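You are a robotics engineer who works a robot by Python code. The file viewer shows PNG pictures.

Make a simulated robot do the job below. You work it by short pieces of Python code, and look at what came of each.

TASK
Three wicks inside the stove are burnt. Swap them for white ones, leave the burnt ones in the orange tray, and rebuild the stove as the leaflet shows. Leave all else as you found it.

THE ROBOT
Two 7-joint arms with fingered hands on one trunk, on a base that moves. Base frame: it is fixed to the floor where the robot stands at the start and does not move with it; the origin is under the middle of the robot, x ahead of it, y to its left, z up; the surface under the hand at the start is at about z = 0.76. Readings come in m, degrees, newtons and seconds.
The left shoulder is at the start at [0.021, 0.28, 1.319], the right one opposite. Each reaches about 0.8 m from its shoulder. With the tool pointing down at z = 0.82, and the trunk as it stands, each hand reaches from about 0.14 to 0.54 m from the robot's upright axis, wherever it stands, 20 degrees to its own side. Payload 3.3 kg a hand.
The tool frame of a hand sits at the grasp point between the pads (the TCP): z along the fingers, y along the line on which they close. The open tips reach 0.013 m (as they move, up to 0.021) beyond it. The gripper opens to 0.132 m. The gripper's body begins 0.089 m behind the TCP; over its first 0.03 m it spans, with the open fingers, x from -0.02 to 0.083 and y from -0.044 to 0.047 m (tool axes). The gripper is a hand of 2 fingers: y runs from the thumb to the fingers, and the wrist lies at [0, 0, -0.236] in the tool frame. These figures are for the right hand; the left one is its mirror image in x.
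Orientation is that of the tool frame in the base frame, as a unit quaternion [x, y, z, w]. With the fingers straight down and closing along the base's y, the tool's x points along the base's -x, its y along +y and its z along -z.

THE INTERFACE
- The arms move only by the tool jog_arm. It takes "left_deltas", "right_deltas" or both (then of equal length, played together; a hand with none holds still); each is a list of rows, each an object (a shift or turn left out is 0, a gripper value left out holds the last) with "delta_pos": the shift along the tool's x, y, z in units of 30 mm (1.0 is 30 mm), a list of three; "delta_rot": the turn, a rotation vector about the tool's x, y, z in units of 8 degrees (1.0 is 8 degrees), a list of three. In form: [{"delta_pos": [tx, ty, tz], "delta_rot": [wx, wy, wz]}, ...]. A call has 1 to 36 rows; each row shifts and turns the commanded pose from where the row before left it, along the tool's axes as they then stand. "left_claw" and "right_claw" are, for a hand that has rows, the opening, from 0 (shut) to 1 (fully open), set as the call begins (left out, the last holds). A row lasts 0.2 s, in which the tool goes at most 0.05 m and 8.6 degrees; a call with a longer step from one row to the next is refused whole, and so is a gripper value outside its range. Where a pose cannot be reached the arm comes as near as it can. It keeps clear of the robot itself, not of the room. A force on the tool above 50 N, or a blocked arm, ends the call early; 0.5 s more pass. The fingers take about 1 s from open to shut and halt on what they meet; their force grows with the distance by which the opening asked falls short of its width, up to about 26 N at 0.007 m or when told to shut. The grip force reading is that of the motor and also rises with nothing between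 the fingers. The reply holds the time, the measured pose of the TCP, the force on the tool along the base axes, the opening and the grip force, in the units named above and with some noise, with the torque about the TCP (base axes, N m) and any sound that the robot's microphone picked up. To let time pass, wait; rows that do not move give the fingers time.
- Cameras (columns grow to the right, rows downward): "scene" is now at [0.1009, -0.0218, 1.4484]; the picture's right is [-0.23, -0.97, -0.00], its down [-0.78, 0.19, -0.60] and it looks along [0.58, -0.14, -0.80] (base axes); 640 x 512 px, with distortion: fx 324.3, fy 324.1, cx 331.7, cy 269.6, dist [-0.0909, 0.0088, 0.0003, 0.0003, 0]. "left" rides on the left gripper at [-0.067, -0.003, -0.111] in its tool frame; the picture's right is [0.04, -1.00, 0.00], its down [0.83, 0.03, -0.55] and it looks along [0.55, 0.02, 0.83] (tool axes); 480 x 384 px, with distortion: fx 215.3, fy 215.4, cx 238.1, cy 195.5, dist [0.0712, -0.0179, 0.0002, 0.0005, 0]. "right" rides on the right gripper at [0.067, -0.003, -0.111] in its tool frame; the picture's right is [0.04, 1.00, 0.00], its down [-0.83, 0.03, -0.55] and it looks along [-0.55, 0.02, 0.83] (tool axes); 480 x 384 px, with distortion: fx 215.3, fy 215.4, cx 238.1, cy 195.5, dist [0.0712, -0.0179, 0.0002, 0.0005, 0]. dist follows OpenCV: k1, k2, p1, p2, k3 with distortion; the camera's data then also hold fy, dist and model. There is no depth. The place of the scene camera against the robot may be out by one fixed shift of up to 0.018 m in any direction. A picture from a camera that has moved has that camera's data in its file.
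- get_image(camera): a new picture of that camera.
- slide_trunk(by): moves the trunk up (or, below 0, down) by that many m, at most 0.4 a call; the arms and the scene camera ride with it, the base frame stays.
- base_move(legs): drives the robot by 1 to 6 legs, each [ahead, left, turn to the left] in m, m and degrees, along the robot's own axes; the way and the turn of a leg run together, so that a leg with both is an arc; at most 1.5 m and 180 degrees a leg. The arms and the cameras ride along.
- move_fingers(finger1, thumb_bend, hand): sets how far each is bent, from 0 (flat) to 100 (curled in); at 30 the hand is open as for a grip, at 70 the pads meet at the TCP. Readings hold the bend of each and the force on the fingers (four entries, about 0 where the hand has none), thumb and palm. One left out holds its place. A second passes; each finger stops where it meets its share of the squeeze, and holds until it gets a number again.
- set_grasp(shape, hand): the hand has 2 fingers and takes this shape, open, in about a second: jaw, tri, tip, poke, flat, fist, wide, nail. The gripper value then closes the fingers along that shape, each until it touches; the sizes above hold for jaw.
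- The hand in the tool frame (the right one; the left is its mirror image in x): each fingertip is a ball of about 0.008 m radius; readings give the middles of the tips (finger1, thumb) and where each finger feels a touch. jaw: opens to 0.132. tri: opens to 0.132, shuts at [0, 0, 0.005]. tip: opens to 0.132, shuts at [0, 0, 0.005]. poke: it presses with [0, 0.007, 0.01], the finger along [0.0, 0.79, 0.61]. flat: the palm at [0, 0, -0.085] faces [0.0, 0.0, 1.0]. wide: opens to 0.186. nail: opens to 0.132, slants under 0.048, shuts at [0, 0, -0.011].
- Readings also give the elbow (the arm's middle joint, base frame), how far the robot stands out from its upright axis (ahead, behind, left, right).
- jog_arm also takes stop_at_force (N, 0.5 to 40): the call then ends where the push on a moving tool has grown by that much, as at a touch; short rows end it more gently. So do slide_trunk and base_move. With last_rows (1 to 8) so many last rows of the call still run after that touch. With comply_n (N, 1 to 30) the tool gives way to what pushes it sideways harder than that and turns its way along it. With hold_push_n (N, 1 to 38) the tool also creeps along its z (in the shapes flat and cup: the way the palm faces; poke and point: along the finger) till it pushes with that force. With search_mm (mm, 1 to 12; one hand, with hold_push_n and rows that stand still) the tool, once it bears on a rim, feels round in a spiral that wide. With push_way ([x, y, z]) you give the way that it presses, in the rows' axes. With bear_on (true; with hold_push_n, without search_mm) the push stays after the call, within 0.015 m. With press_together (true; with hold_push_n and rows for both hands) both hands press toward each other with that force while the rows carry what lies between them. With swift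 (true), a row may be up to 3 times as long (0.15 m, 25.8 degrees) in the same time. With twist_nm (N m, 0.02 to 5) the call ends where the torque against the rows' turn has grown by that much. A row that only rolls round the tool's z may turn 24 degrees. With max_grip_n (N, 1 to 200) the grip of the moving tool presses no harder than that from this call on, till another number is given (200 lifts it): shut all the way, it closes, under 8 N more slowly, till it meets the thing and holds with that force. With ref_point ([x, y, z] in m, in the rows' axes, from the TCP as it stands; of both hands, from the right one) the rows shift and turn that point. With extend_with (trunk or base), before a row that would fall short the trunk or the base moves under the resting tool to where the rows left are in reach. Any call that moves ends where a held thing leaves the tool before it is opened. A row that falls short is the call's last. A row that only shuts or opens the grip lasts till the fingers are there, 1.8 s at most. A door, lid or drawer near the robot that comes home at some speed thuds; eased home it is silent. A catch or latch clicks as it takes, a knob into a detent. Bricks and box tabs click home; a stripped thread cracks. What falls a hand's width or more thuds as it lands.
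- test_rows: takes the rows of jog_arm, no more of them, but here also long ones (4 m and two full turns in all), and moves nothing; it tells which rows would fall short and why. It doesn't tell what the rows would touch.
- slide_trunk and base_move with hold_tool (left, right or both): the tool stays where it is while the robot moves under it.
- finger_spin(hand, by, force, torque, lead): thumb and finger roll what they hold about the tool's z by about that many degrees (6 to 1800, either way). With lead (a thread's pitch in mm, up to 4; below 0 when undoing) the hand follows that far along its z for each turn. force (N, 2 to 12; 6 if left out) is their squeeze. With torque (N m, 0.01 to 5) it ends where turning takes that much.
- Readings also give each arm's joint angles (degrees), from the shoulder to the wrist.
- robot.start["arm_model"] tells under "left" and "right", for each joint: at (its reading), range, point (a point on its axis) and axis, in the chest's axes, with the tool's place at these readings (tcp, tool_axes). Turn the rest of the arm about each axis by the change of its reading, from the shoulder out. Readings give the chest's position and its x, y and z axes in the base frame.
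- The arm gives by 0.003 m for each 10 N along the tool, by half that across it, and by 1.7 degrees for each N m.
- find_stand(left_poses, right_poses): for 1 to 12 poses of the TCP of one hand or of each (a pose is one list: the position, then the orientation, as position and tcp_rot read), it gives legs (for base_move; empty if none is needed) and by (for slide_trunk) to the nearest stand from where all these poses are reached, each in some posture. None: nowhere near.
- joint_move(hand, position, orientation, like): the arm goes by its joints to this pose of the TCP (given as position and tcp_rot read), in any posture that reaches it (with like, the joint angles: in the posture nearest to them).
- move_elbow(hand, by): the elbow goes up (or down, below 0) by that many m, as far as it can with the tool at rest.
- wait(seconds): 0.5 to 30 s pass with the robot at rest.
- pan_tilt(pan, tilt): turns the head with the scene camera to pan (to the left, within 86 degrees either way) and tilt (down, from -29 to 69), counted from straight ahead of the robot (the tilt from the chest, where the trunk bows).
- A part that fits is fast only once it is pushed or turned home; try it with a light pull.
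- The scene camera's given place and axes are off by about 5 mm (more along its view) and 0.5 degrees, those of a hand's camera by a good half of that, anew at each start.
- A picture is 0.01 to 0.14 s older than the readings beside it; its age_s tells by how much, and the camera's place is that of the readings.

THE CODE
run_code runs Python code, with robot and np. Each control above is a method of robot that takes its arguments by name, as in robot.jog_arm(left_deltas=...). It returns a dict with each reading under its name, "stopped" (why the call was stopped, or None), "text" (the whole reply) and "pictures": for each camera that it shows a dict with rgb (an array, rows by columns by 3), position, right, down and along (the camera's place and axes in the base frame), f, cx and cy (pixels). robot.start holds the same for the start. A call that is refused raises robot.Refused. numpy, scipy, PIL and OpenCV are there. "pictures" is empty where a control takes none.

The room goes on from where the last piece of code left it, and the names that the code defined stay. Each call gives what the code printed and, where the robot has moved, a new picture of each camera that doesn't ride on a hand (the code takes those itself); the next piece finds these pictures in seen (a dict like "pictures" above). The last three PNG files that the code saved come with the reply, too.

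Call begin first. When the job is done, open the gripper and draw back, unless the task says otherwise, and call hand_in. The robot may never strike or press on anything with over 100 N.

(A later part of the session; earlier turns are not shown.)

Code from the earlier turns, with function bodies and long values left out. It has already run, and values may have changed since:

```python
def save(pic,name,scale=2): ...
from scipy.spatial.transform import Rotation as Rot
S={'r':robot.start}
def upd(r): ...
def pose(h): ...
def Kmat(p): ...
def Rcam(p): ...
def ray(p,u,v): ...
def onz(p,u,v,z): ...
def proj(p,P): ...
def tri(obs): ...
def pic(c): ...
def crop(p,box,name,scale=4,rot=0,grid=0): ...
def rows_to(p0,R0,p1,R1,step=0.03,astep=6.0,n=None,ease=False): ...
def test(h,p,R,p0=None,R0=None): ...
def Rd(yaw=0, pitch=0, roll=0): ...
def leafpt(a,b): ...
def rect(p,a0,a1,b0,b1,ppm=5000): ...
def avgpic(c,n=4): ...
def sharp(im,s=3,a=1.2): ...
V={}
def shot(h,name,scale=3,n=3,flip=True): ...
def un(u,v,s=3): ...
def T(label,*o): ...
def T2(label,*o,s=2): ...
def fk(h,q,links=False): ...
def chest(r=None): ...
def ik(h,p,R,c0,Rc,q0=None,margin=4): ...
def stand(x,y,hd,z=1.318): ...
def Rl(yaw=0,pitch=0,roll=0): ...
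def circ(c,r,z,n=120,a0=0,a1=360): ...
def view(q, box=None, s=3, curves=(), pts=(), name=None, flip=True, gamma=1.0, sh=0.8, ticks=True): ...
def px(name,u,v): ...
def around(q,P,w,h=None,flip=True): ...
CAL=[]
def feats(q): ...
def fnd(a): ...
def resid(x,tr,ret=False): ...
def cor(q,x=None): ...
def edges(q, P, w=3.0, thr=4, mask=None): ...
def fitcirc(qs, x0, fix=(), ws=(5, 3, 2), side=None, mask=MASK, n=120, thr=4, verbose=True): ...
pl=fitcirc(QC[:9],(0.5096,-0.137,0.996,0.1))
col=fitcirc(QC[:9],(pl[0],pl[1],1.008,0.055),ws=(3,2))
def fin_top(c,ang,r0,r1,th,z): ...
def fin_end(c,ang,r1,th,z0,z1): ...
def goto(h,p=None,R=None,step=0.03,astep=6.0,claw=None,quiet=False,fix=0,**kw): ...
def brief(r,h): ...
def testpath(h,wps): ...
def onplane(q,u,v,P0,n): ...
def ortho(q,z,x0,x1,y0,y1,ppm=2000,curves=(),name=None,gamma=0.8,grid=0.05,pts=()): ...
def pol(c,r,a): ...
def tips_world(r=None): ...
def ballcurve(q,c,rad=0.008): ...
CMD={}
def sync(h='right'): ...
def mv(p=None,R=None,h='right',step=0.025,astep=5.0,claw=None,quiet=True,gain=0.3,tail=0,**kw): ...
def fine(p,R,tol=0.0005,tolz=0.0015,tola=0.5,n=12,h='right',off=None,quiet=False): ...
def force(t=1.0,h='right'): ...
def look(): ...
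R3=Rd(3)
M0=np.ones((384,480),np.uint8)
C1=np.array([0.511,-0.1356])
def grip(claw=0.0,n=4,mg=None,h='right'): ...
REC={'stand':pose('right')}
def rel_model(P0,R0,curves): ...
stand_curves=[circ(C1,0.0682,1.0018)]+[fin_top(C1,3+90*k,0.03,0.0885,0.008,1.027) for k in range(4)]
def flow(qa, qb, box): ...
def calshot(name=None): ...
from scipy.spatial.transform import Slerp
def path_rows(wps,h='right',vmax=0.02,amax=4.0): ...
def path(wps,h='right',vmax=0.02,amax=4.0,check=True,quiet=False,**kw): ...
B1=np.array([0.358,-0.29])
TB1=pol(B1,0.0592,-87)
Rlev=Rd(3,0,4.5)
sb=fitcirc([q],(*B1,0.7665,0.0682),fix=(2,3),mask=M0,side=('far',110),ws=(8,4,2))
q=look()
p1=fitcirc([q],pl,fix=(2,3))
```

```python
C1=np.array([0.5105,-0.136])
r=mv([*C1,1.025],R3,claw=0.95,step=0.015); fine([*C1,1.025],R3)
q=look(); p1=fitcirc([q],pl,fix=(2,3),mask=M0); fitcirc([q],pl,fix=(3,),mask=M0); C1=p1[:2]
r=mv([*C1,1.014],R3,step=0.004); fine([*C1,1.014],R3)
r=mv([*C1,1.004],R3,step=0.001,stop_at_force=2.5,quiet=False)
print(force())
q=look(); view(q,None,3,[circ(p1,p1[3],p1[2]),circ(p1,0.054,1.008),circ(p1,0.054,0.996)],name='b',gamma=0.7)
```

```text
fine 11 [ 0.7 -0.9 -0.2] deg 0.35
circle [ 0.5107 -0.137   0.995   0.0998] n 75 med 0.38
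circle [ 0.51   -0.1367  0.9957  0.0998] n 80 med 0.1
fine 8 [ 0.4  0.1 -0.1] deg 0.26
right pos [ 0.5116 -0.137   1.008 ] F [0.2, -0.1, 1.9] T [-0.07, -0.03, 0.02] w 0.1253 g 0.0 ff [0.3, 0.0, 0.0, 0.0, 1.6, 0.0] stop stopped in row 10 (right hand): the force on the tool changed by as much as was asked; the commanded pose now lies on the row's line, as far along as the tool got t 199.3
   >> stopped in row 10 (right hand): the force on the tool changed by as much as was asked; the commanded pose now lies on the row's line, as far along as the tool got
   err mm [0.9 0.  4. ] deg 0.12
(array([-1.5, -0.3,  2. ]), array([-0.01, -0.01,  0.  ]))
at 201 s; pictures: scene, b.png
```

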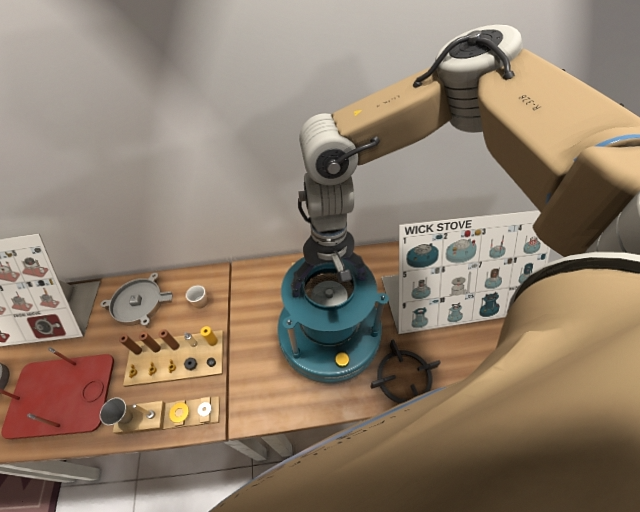

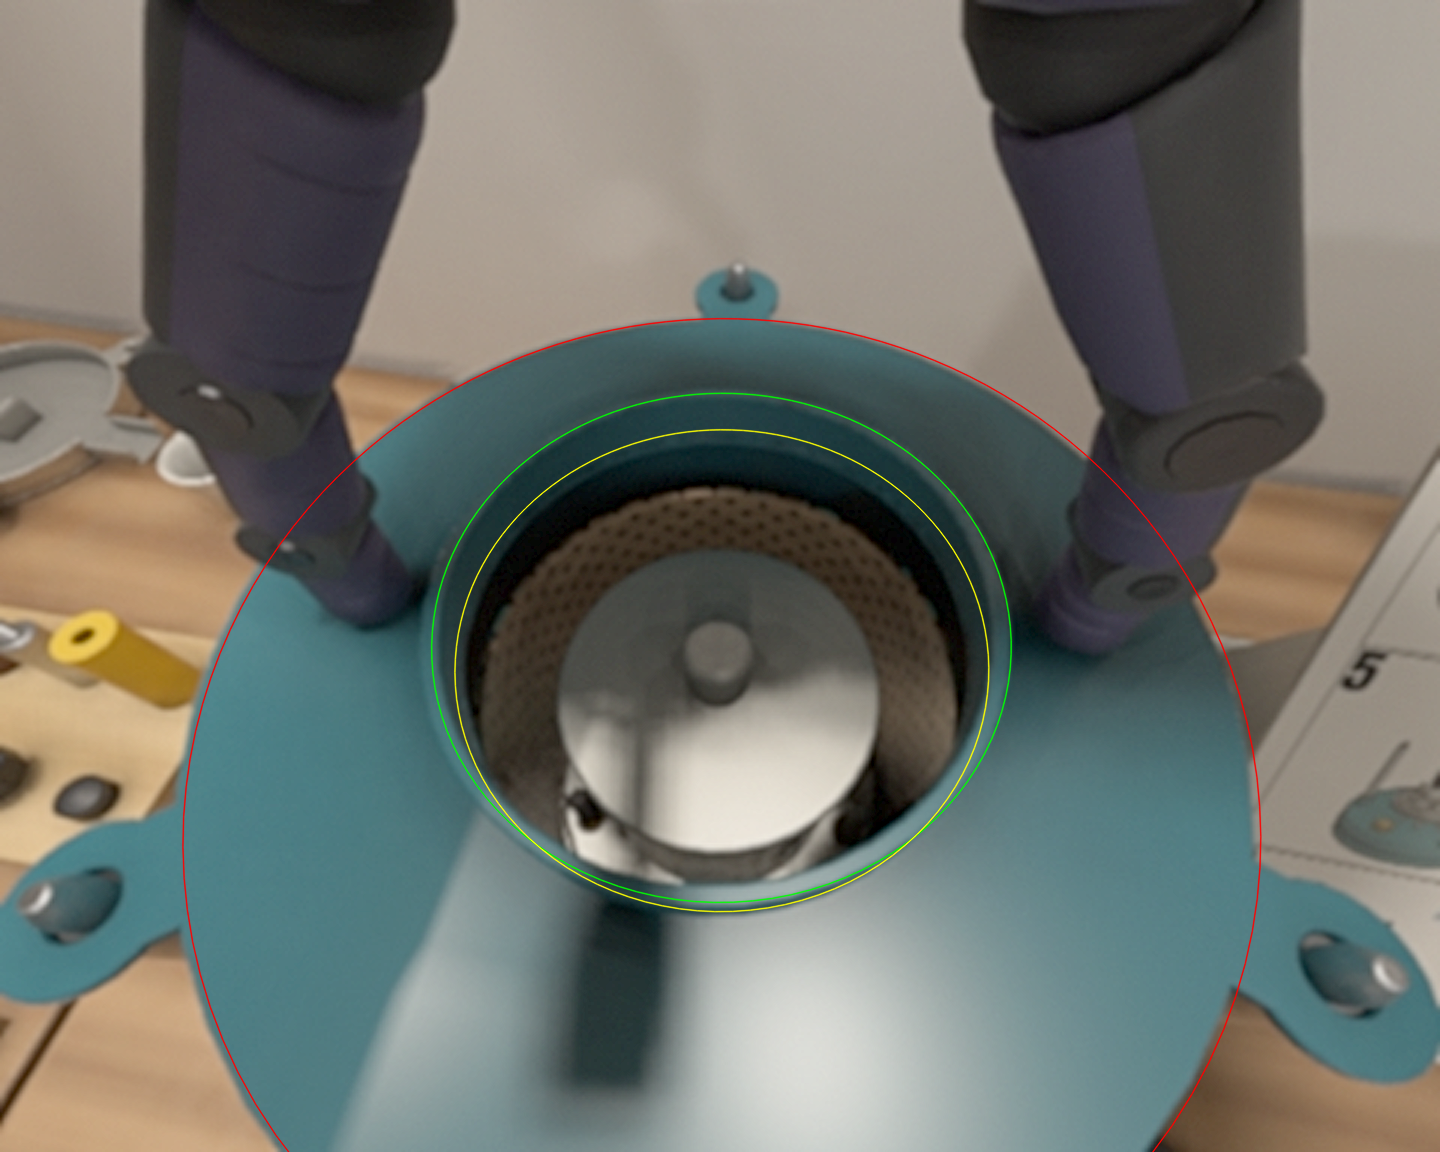

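```python
fitcirc([q],pl,fix=(3,),mask=M0)
fine([C1[0],C1[1]+0.0005,1.0095],R3,tolz=0.0006,tol=0.0007)
r=grip(0.0,6,mg=22)
REC['plate']=pose('right'); qg=look(); V['plate_grip']=qg
print(force())
Pg=REC['plate'][0]
r=mv(Pg+[0,0,0.005],R3,step=0.0015,quiet=False); print(force(1.5))
q=look()
plate_curves=[circ(C1,0.0998,0.9955),circ(C1,0.055,1.0085)]+[circ(pol(C1,0.112,a),0.0125,0.9955) for a in (3,123,-117)]
view(q,None,3,rel_model(*REC['plate'],plate_curves),name='a',gamma=0.7)
```

```text
circle [ 0.5104 -0.1359  0.9948  0.0998] n 73 med 0.12
fine 3 [ 0.   0.3 -0.1] deg 0.37
right pos [ 0.511  -0.136   1.0094] F [1.3, 0.8, 1.7] T [0.02, -0.03, -0.01] w 0.1028 g 22.1 ff [21.4, 0.0, 0.0, 0.0, 20.7, 0.0] stop None t 204.4
   tips [[-0.0002, 0.0589, 0.0053], [0.0007, -0.0608, 0.0046]]
(array([1.7, 0.6, 0.8]), array([ 0.02, -0.01, -0.01]))
right pos [ 0.5108 -0.1371  1.0129] F [0.5, -0.6, -2.4] T [0.01, 0.02, -0.01] w 0.1027 g 21.8 ff [20.5, 0.0, 0.0, 0.1, 20.5, 0.0] stop None t 207.0
   err mm [-0.2 -1.1 -1.5] deg 0.12
(array([-0.4, -0.5, -2.7]), array([ 0.  , -0.02,  0.03]))
at 209 s; pictures: scene, a.png
```

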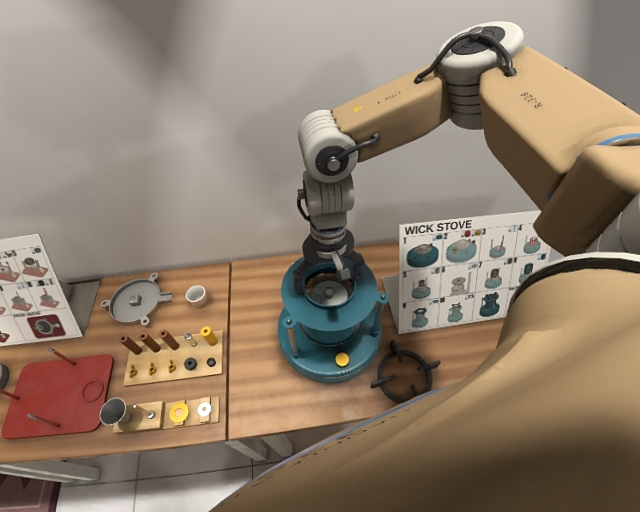

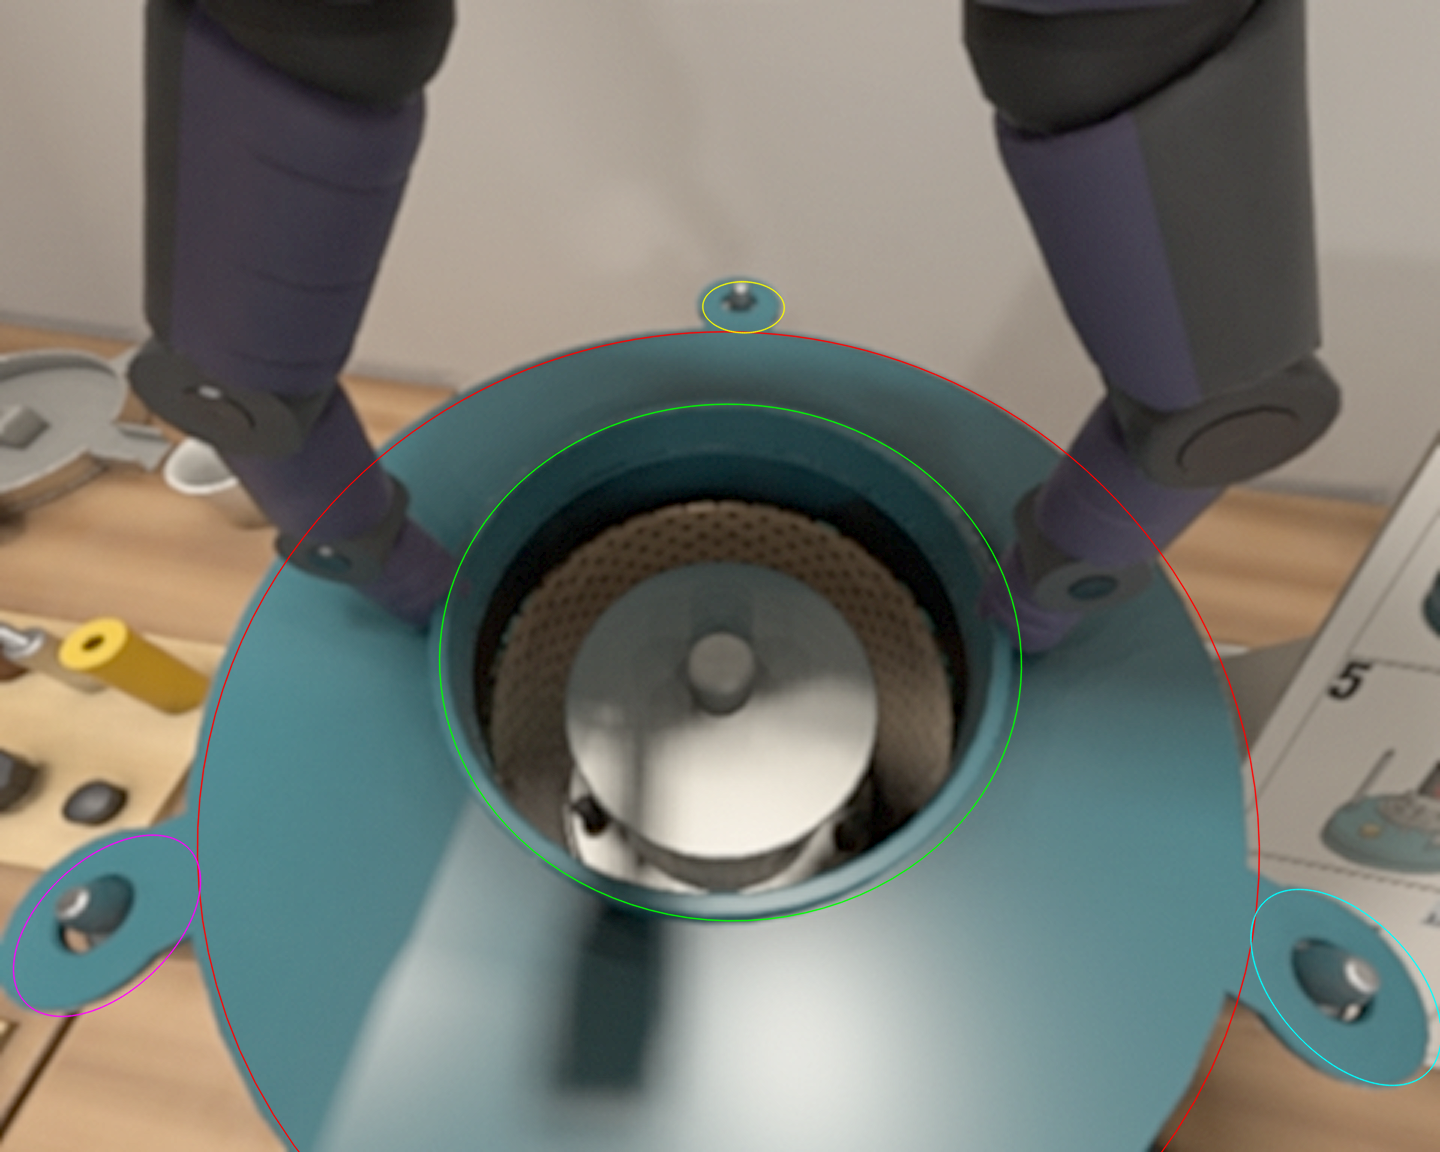

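```python
r=grip(0.0,2,mg=16)
r=mv(Pg+[0,0,0.016],R3,step=0.002,quiet=False,stop_at_force=5)
r=mv(Pg+[0,0,0.035],R3,step=0.004,quiet=False,stop_at_force=5); print(force(1.0))
q=look(); V['plate_up']=q
view(q,None,3,rel_model(*REC['plate'],plate_curves),name='a',gamma=0.7)
def lside(name,box=None,s=3,curves=(),gamma=0.8):
    q=avgpic('left',3); V[name]=q; view(q,box,s,curves,name=name,gamma=gamma); return q
print(pose('left'))
test('left',[0.36,0.17,1.03],Rl(-62,52))
```

```text
right pos [ 0.5109 -0.1369  1.0129] F [-0.5, -0.7, -2.6] T [0.04, 0.04, -0.01] w 0.1022 g 16.6 ff [15.9, 0.0, 0.1, 0.0, 16.2, 0.0] stop None t 209.9
   tips [[-0.0008, 0.059, 0.0042], [0.0003, -0.0606, 0.0061]]
right pos [ 0.5104 -0.1348  1.0259] F [-0.6, -0.5, -3.6] T [0.0, -0.01, -0.01] w 0.1023 g 15.3 ff [15.4, 0.0, 0.0, 0.0, 15.5, 0.0] stop None t 211.3
   err mm [-0.6  1.2  0.5] deg 0.21
right pos [ 0.5106 -0.1374  1.0441] F [0.5, -0.2, -3.2] T [0.01, -0.02, -0.02] w 0.1023 g 16.0 ff [15.5, 0.0, 0.0, 0.0, 15.6, 0.0] stop None t 212.7
   err mm [-0.4 -1.4 -0.3] deg 0.24
(array([ 0.4,  0.6, -2.6]), array([ 0.  ,  0.01, -0.01]))
(array([0.2542, 0.3352, 1.2002]), Rotation.from_matrix(array([[ 0.5552, -0.8256,  0.1001],
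                            [-0.8124, -0.5642, -0.1474],
                            [ 0.1782,  0.0005, -0.984 ]])))
every row is in reach
left fingertips at the last pose, as now bent (base frame): [[0.296, 0.131, 1.027], [0.428, 0.201, 1.028]]
at 214 s; pictures: scene, a.png
```

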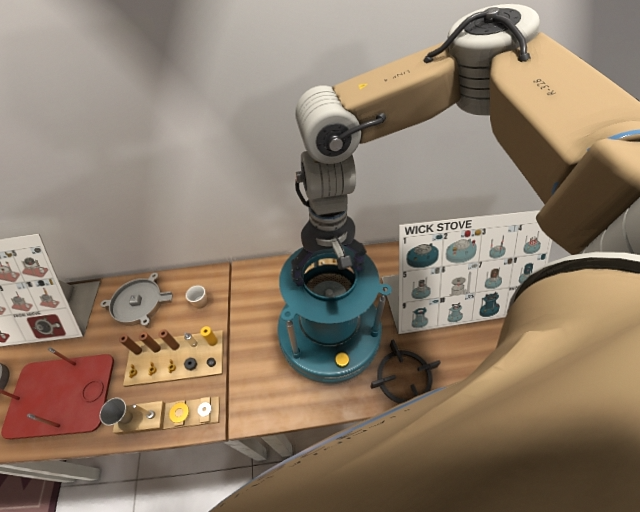

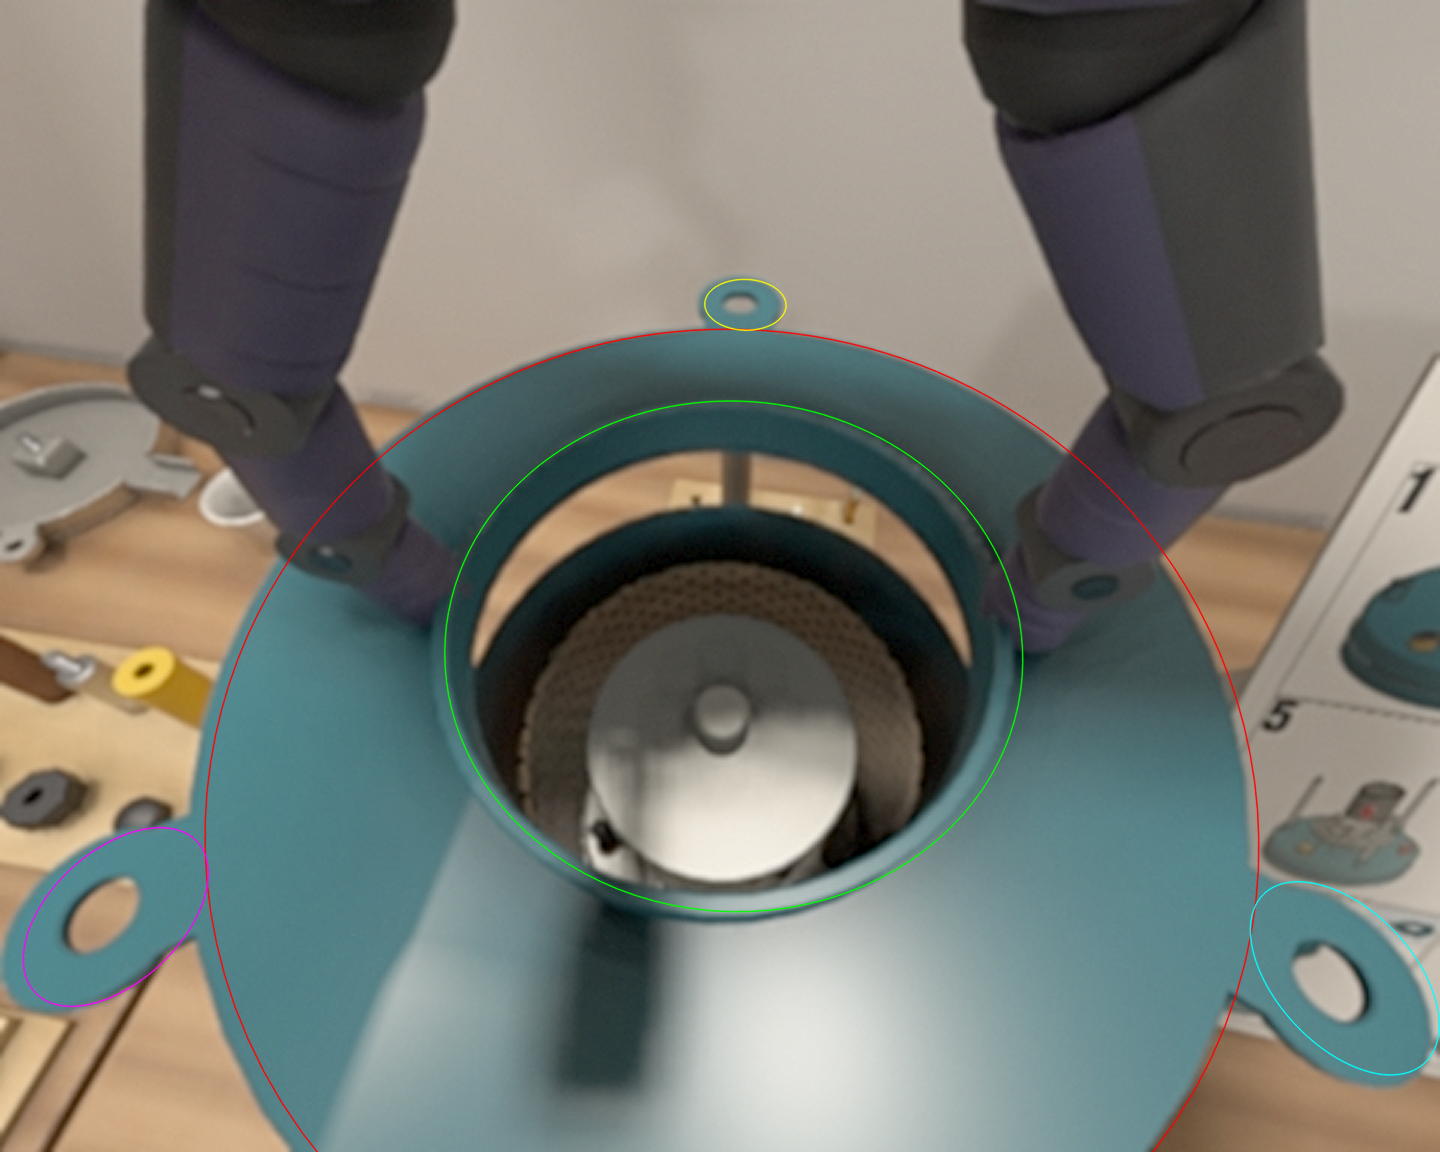

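```python
B2=np.array([0.325,-0.51]); RB2=Rd(-32)
r=path([([*C1,1.06],R3),([0.43,-0.38,1.06],R3),([0.38,-0.45,0.93],Rd(-20)),([*B2,0.86],RB2),([*B2,0.80],RB2)],vmax=0.02)
print(force())
q=look(); view(q,None,3,rel_model(*REC['plate'],plate_curves),name='a',gamma=0.7)
```

```text
right pos [ 0.3246 -0.5114  0.8011] F [-0.5, -0.4, -2.3] T [0.01, -0.02, -0.03] w 0.1022 g 15.8 ff [14.9, 0.0, 0.0, 0.0, 15.1, 0.1] stop None t 221.3
   err mm [-0.4 -1.4  1.1] deg 0.42
(array([-0.2, -0.5, -3.7]), array([ 0.01, -0.03,  0.  ]))
at 223 s; pictures: scene, a.png
```

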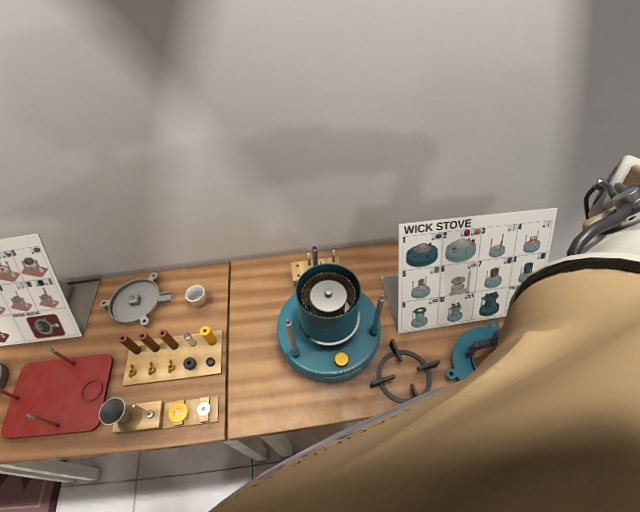

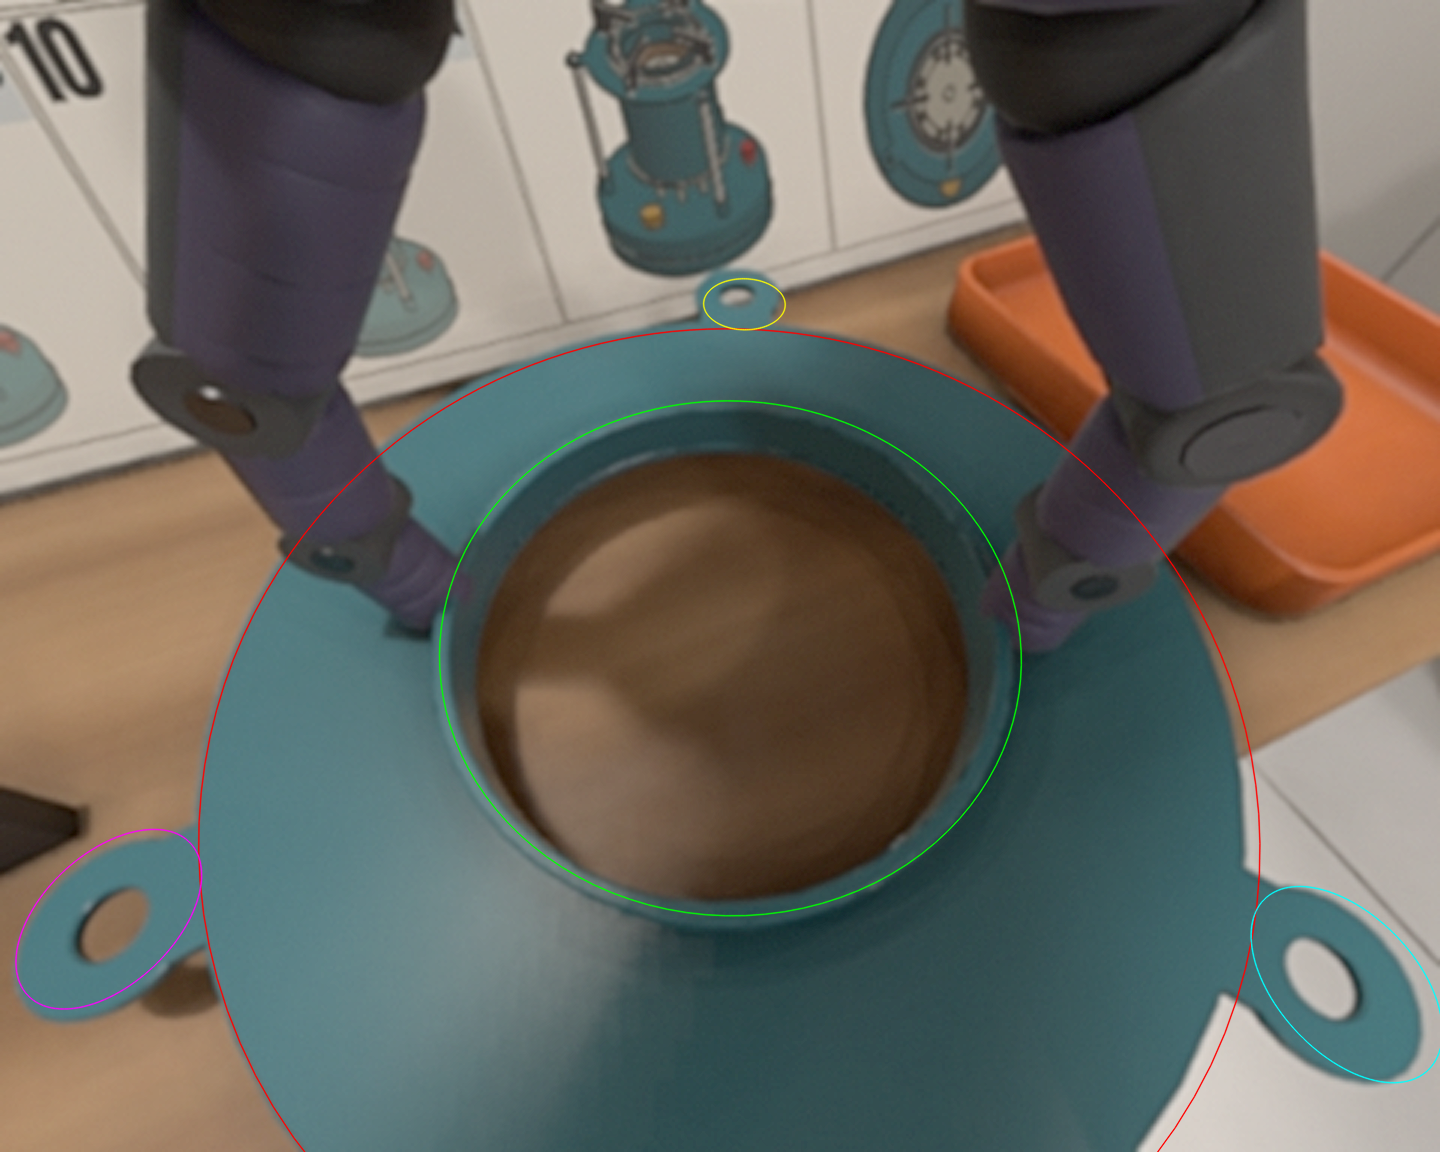

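```python
r=mv([*B2,0.768],RB2,step=0.002,stop_at_force=4,quiet=False); print(force())
REC['plateB']=pose('right')
if r['stopped']:
    r=grip(0.95,4)
    r=mv([*B2,0.85],RB2,step=0.012,quiet=False)
    q=look(); V['plateB']=q
    pb=fitcirc([q],(*B2,0.765,0.0998),fix=(3,),ws=(8,4,2))
    view(q,None,3,[circ(pb,pb[3],pb[2])]+[circ(pol(pb,0.112,a-35),0.0125,pb[2]) for a in (3,123,-117)],name='a',gamma=0.7)
    r=path([([0.38,-0.45,0.95],Rd(-20)),([0.43,-0.38,1.07],R3),([*C1,1.08],R3)],vmax=0.035)
    r=grip(1.0,2)
    q=look(); V['drum0']=q; view(q,(90,110,390,370),4,[circ(C1,0.068,0.99),circ(C1,0.055,0.965)],name='b',gamma=0.7)
```

```text
right pos [ 0.3251 -0.5122  0.7776] F [-0.3, 0.2, -2.0] T [0.04, -0.01, 0.0] w 0.102 g 15.7 ff [15.0, 0.0, 0.0, 0.1, 14.8, 0.0] stop stopped in row 14 (right hand): the force on the tool changed by as much as was asked; the commanded pose now lies on the row's line, as far along as the tool got t 226.2
   >> stopped in row 14 (right hand): the force on the tool changed by as much as was asked; the commanded pose now lies on the row's line, as far along as the tool got
   err mm [ 0.1 -2.2  9.6] deg 0.37
(array([-0.2,  1.1, -1.5]), array([ 0.01, -0.01,  0.04]))
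right pos [ 0.3242 -0.5105  0.7781] F [0.2, -0.1, -1.0] T [-0.03, -0.01, -0.01] w 0.1267 g 0.1 ff [0.0, 0.0, 0.1, 0.0, 0.1, 0.0] stop None t 229.7
   tips [[0.0002, 0.0711, 0.0049], [0.0001, -0.0711, 0.0047]]
right pos [ 0.3246 -0.5076  0.8505] F [0.7, 0.0, 0.6] T [-0.03, 0.02, -0.01] w 0.127 g 0.0 ff [0.0, 0.0, 0.0, 0.0, 0.0, 0.1] stop None t 231.5
   err mm [-0.4  2.4  0.5] deg 0.33
circle [ 0.3233 -0.5107  0.7626  0.0998] n 91 med 0.13
right pos [ 0.5083 -0.1343  1.0819] F [0.1, 0.6, -0.6] T [-0.02, -0.01, -0.01] w 0.127 g 0.0 ff [0.0, 0.0, 0.1, 0.0, 0.1, 0.0] stop None t 236.7
   err mm [-2.4  2.7  1.9] deg 0.29
right pos [ 0.5092 -0.1361  1.0812] F [0.5, 0.0, 0.6] T [0.04, 0.0, 0.0] w 0.132 g 0.0 ff [0.1, 0.0, 0.0, 0.1, 0.1, 0.0] stop None t 238.0
   tips [[-0.0001, 0.0735, 0.0054], [-0.0003, -0.0748, 0.005]]
at 239 s; pictures: scene, a.png, b.png
```

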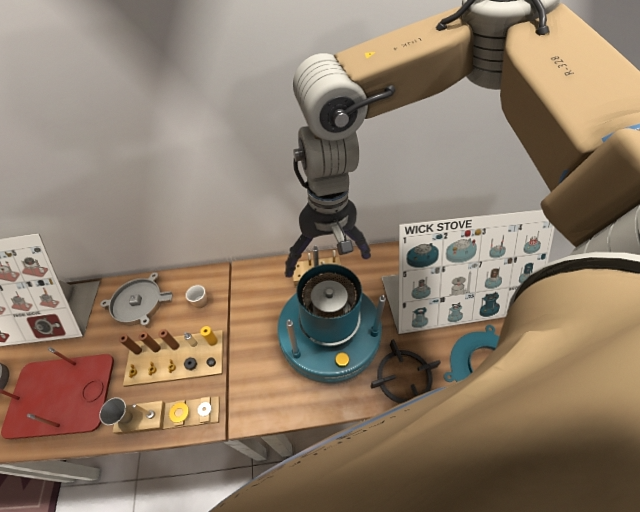

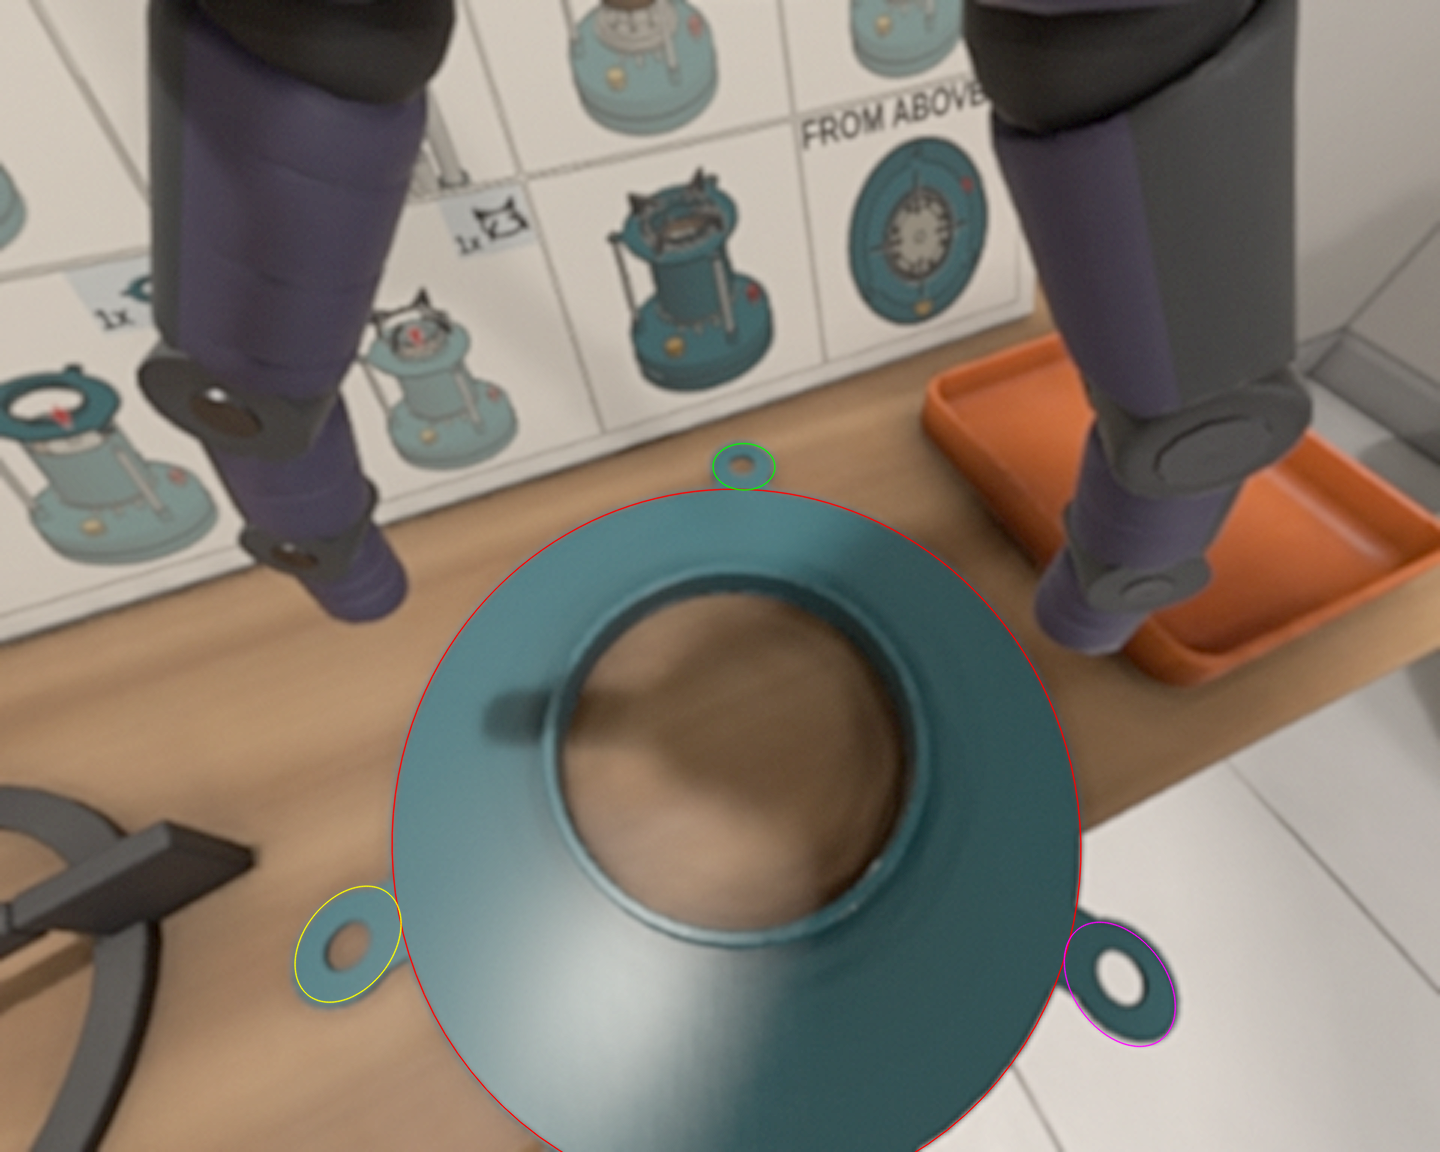

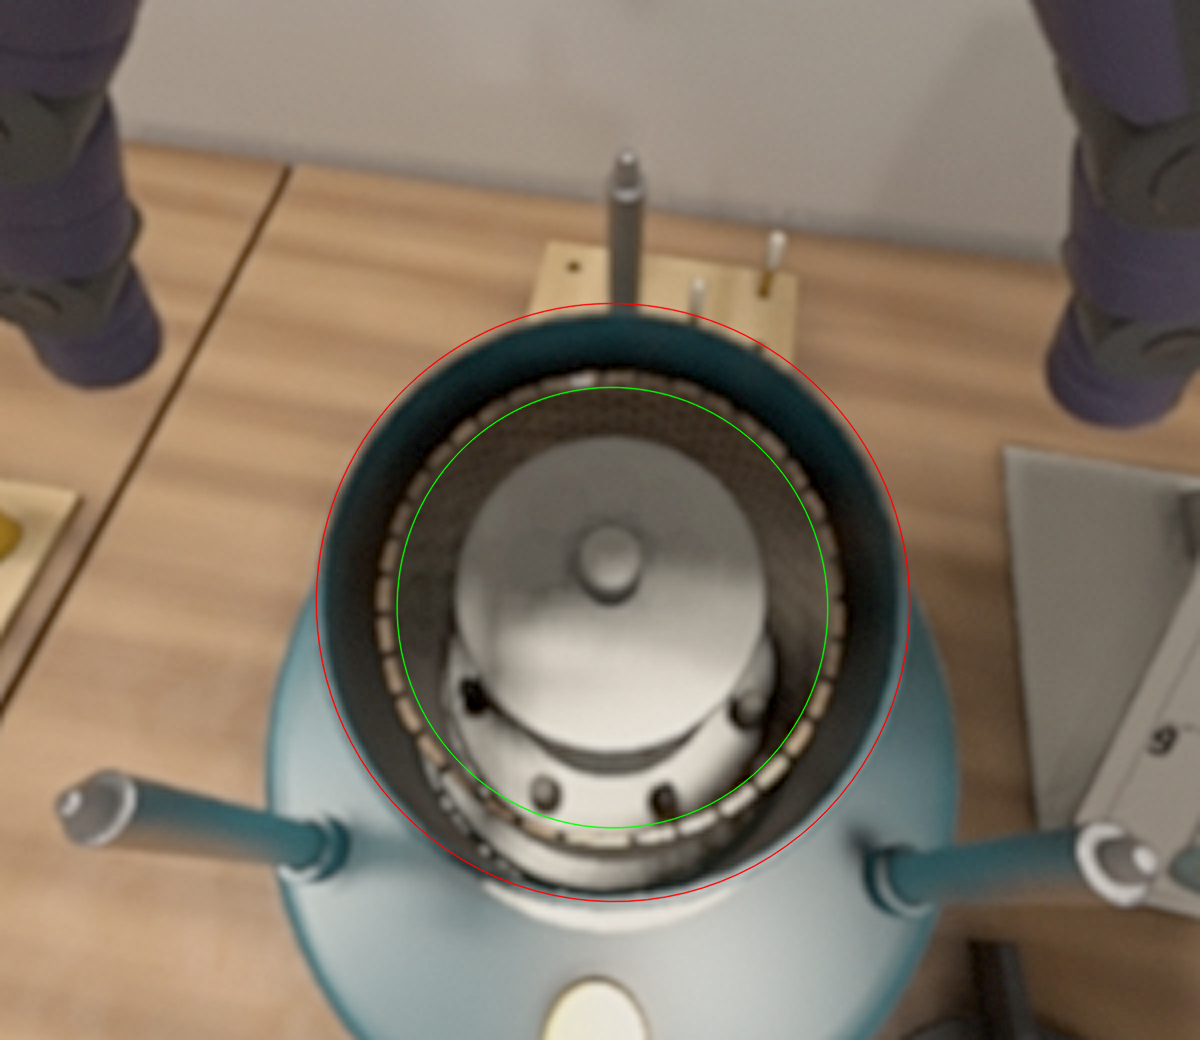

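```python
D=[V['drum0']]
for P,yaw,pit in [((0.47,-0.137,1.06),3,15),((0.51,-0.17,1.06),50,10),((0.50,-0.11,1.06),-40,10),((0.53,-0.137,1.06),3,0)]:
    r=path([(P,Rd(yaw,pit))],vmax=0.035,amax=7,quiet=True); D.append(look())
dr=fitcirc(D,(*C1,0.986,0.067),side=('far',80),ws=(5,3,2))
br=fitcirc(D,(*C1,0.975,0.056),side=('far',100),ws=(4,3,2))
cp=fitcirc(D,(*C1,0.96,0.04),ws=(5,3,2))
kn=fitcirc(D,(*C1,0.975,0.007),ws=(3,2),n=40)
for nm,i in [('a',1),('b',2)]:
    view(D[i],around(D[i],[*C1,0.95],260,210),5,[circ(c,c[3],c[2]) for c in (dr,br,cp,kn)],name=nm,gamma=0.7)
```

```text
circle [ 0.5098 -0.1367  0.9859  0.0681] n 597 med 0.18
circle [ 0.51   -0.1365  0.9697  0.0586] n 600 med 0.18
circle [ 0.5097 -0.1367  0.9654  0.0398] n 592 med 0.25
circle [ 0.5097 -0.1368  0.9804  0.0074] n 192 med 0.4
at 250 s; pictures: scene, a.png, b.png
```

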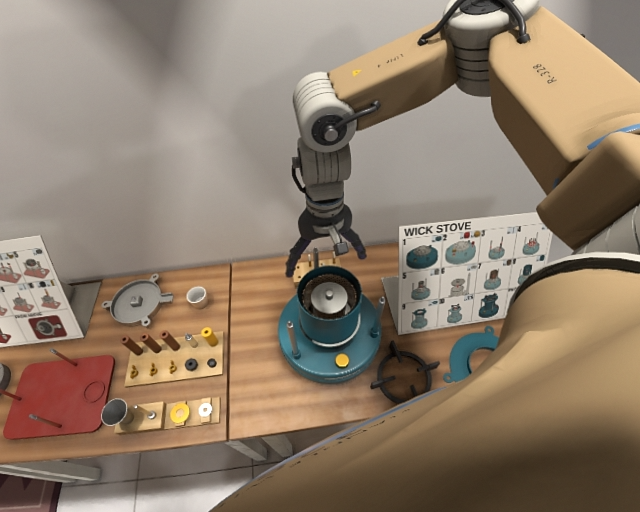

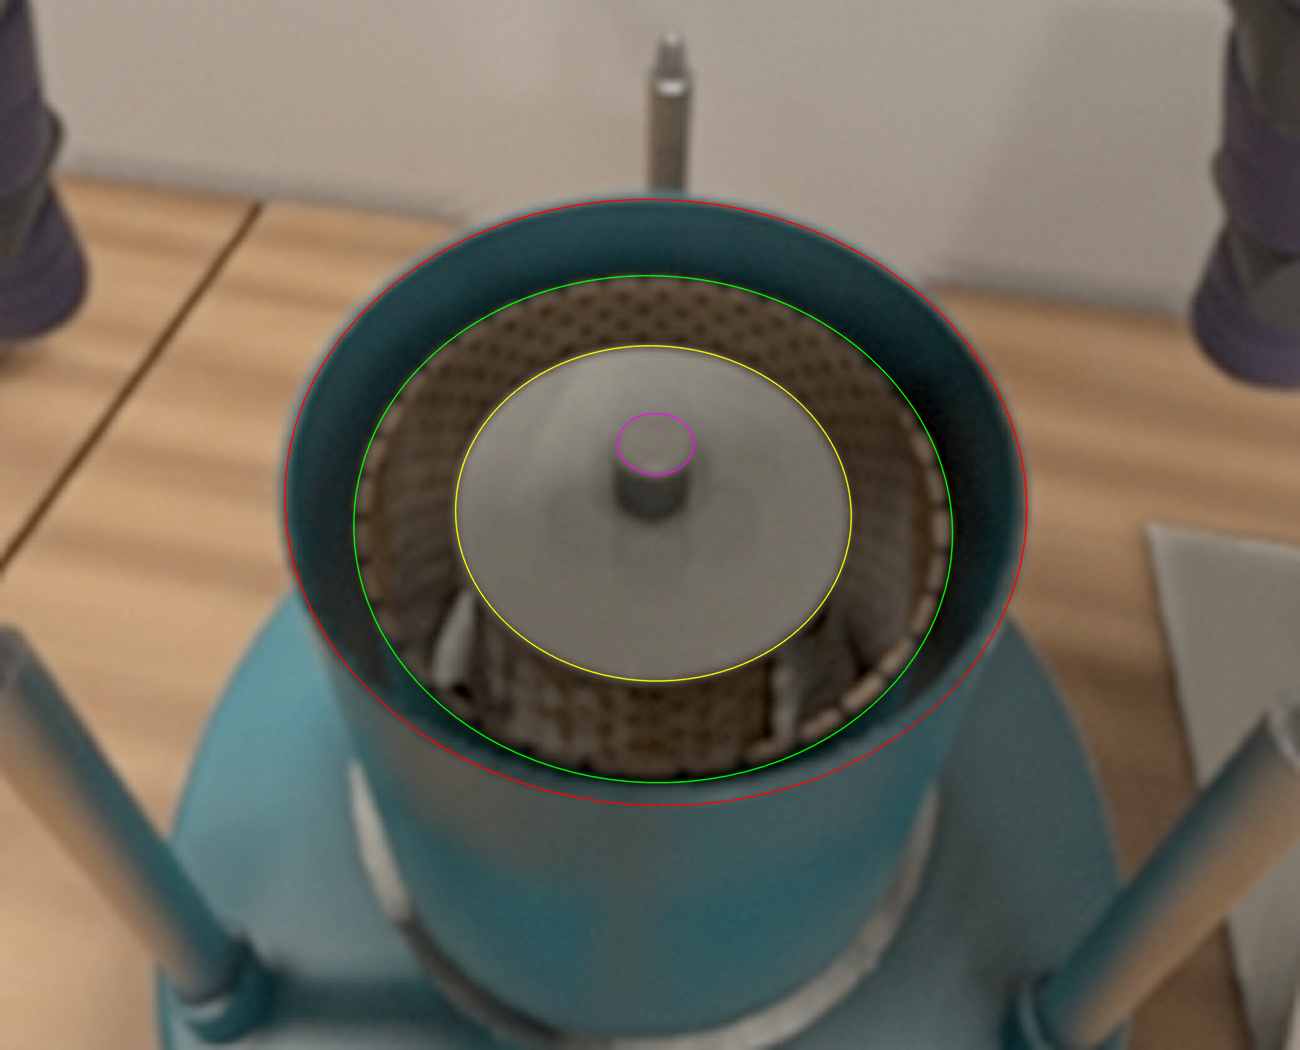

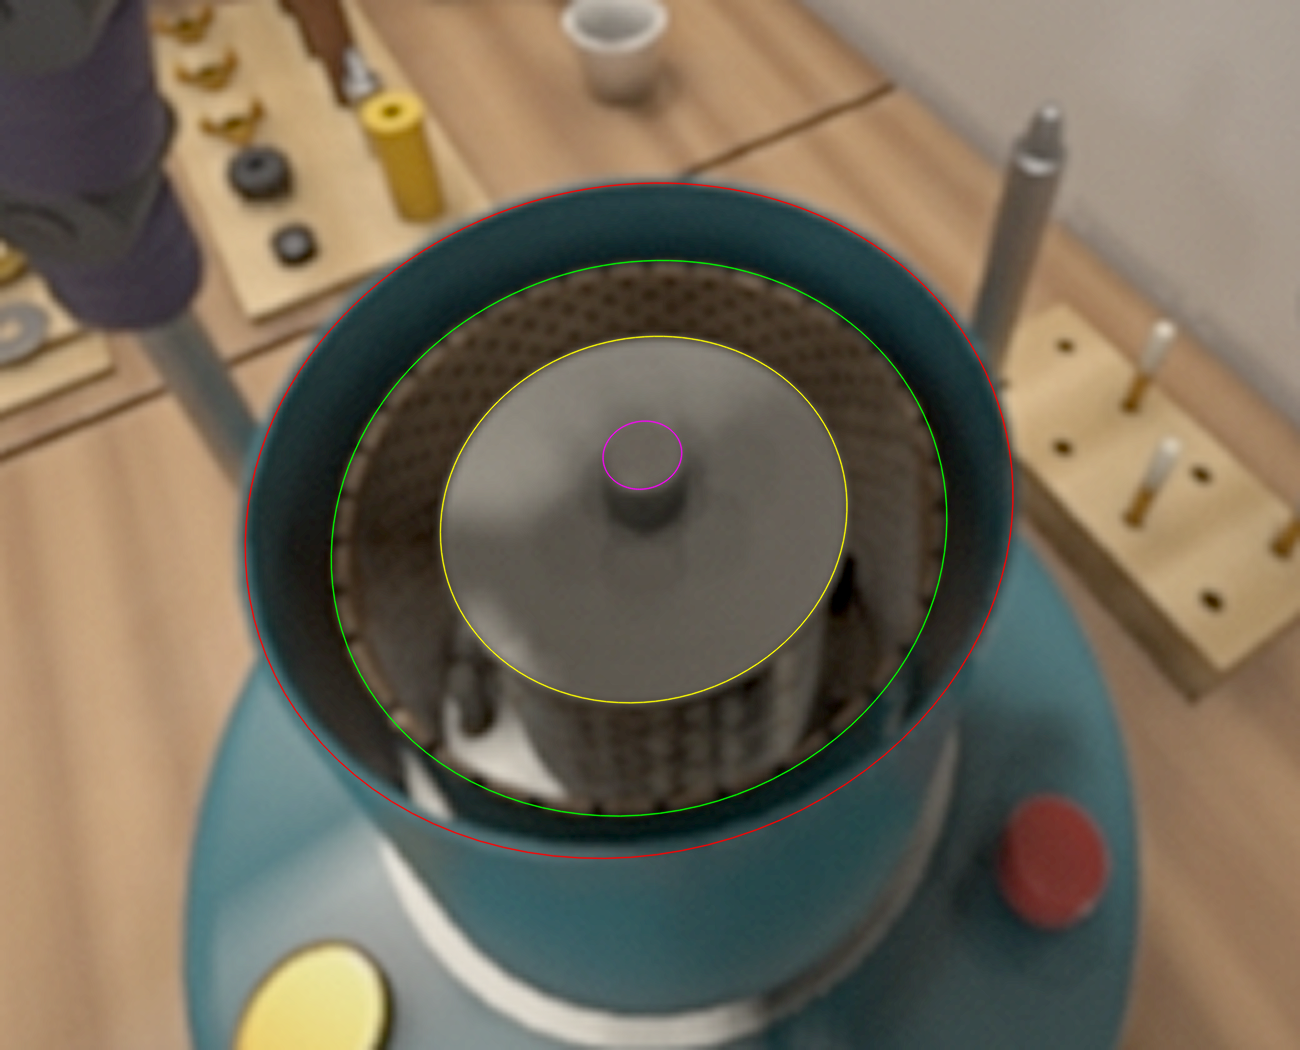

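```python
C1=np.array([0.5100,-0.1366])
r=mv([*C1,1.02],R3,step=0.015)
r=upd(robot.set_grasp(shape='wide',hand='right'))
r=grip(0.84,3)
fine([*C1,1.01],R3)
q=look(); d1=fitcirc([q],dr,fix=(2,3),side=('far',110),mask=M0); c_=fitcirc([q],cp,fix=(2,3),mask=M0)
C1=(d1[:2]+c_[:2])/2
r=mv([*C1,0.984],R3,step=0.004,stop_at_force=3,quiet=False); fine([*C1,0.984],R3)
q=look(); view(q,None,3,[circ(C1,0.069,0.986)],name='a',gamma=0.7)
```

```text
right pos [ 0.5083 -0.1372  1.0194] F [0.4, -1.3, 0.0] T [0.0, 0.01, 0.01] w 0.1524 g 0.1 ff [0.0, 0.0, 0.0, 0.0, 0.0, 0.0] stop None t 253.6
   tips [[0.0, 0.0854, -0.0014], [0.0001, -0.086, -0.0026]]
fine 1 [-0.1  0.   1. ] deg 0.19
circle [ 0.5107 -0.1362  0.9859  0.0681] n 118 med 0.15
circle [ 0.5105 -0.1363  0.9654  0.0398] n 120 med 0.54
right pos [ 0.5112 -0.1366  0.9843] F [-0.3, 0.1, 0.5] T [0.03, 0.01, 0.0] w 0.1532 g 0.1 ff [0.0, 0.0, 0.1, 0.1, 0.1, 0.2] stop None t 256.6
   err mm [ 0.6 -0.4  0.3] deg 0.37
fine 2 [ 0.3  0.2 -0.5] deg 0.27
at 258 s; pictures: scene, a.png
```

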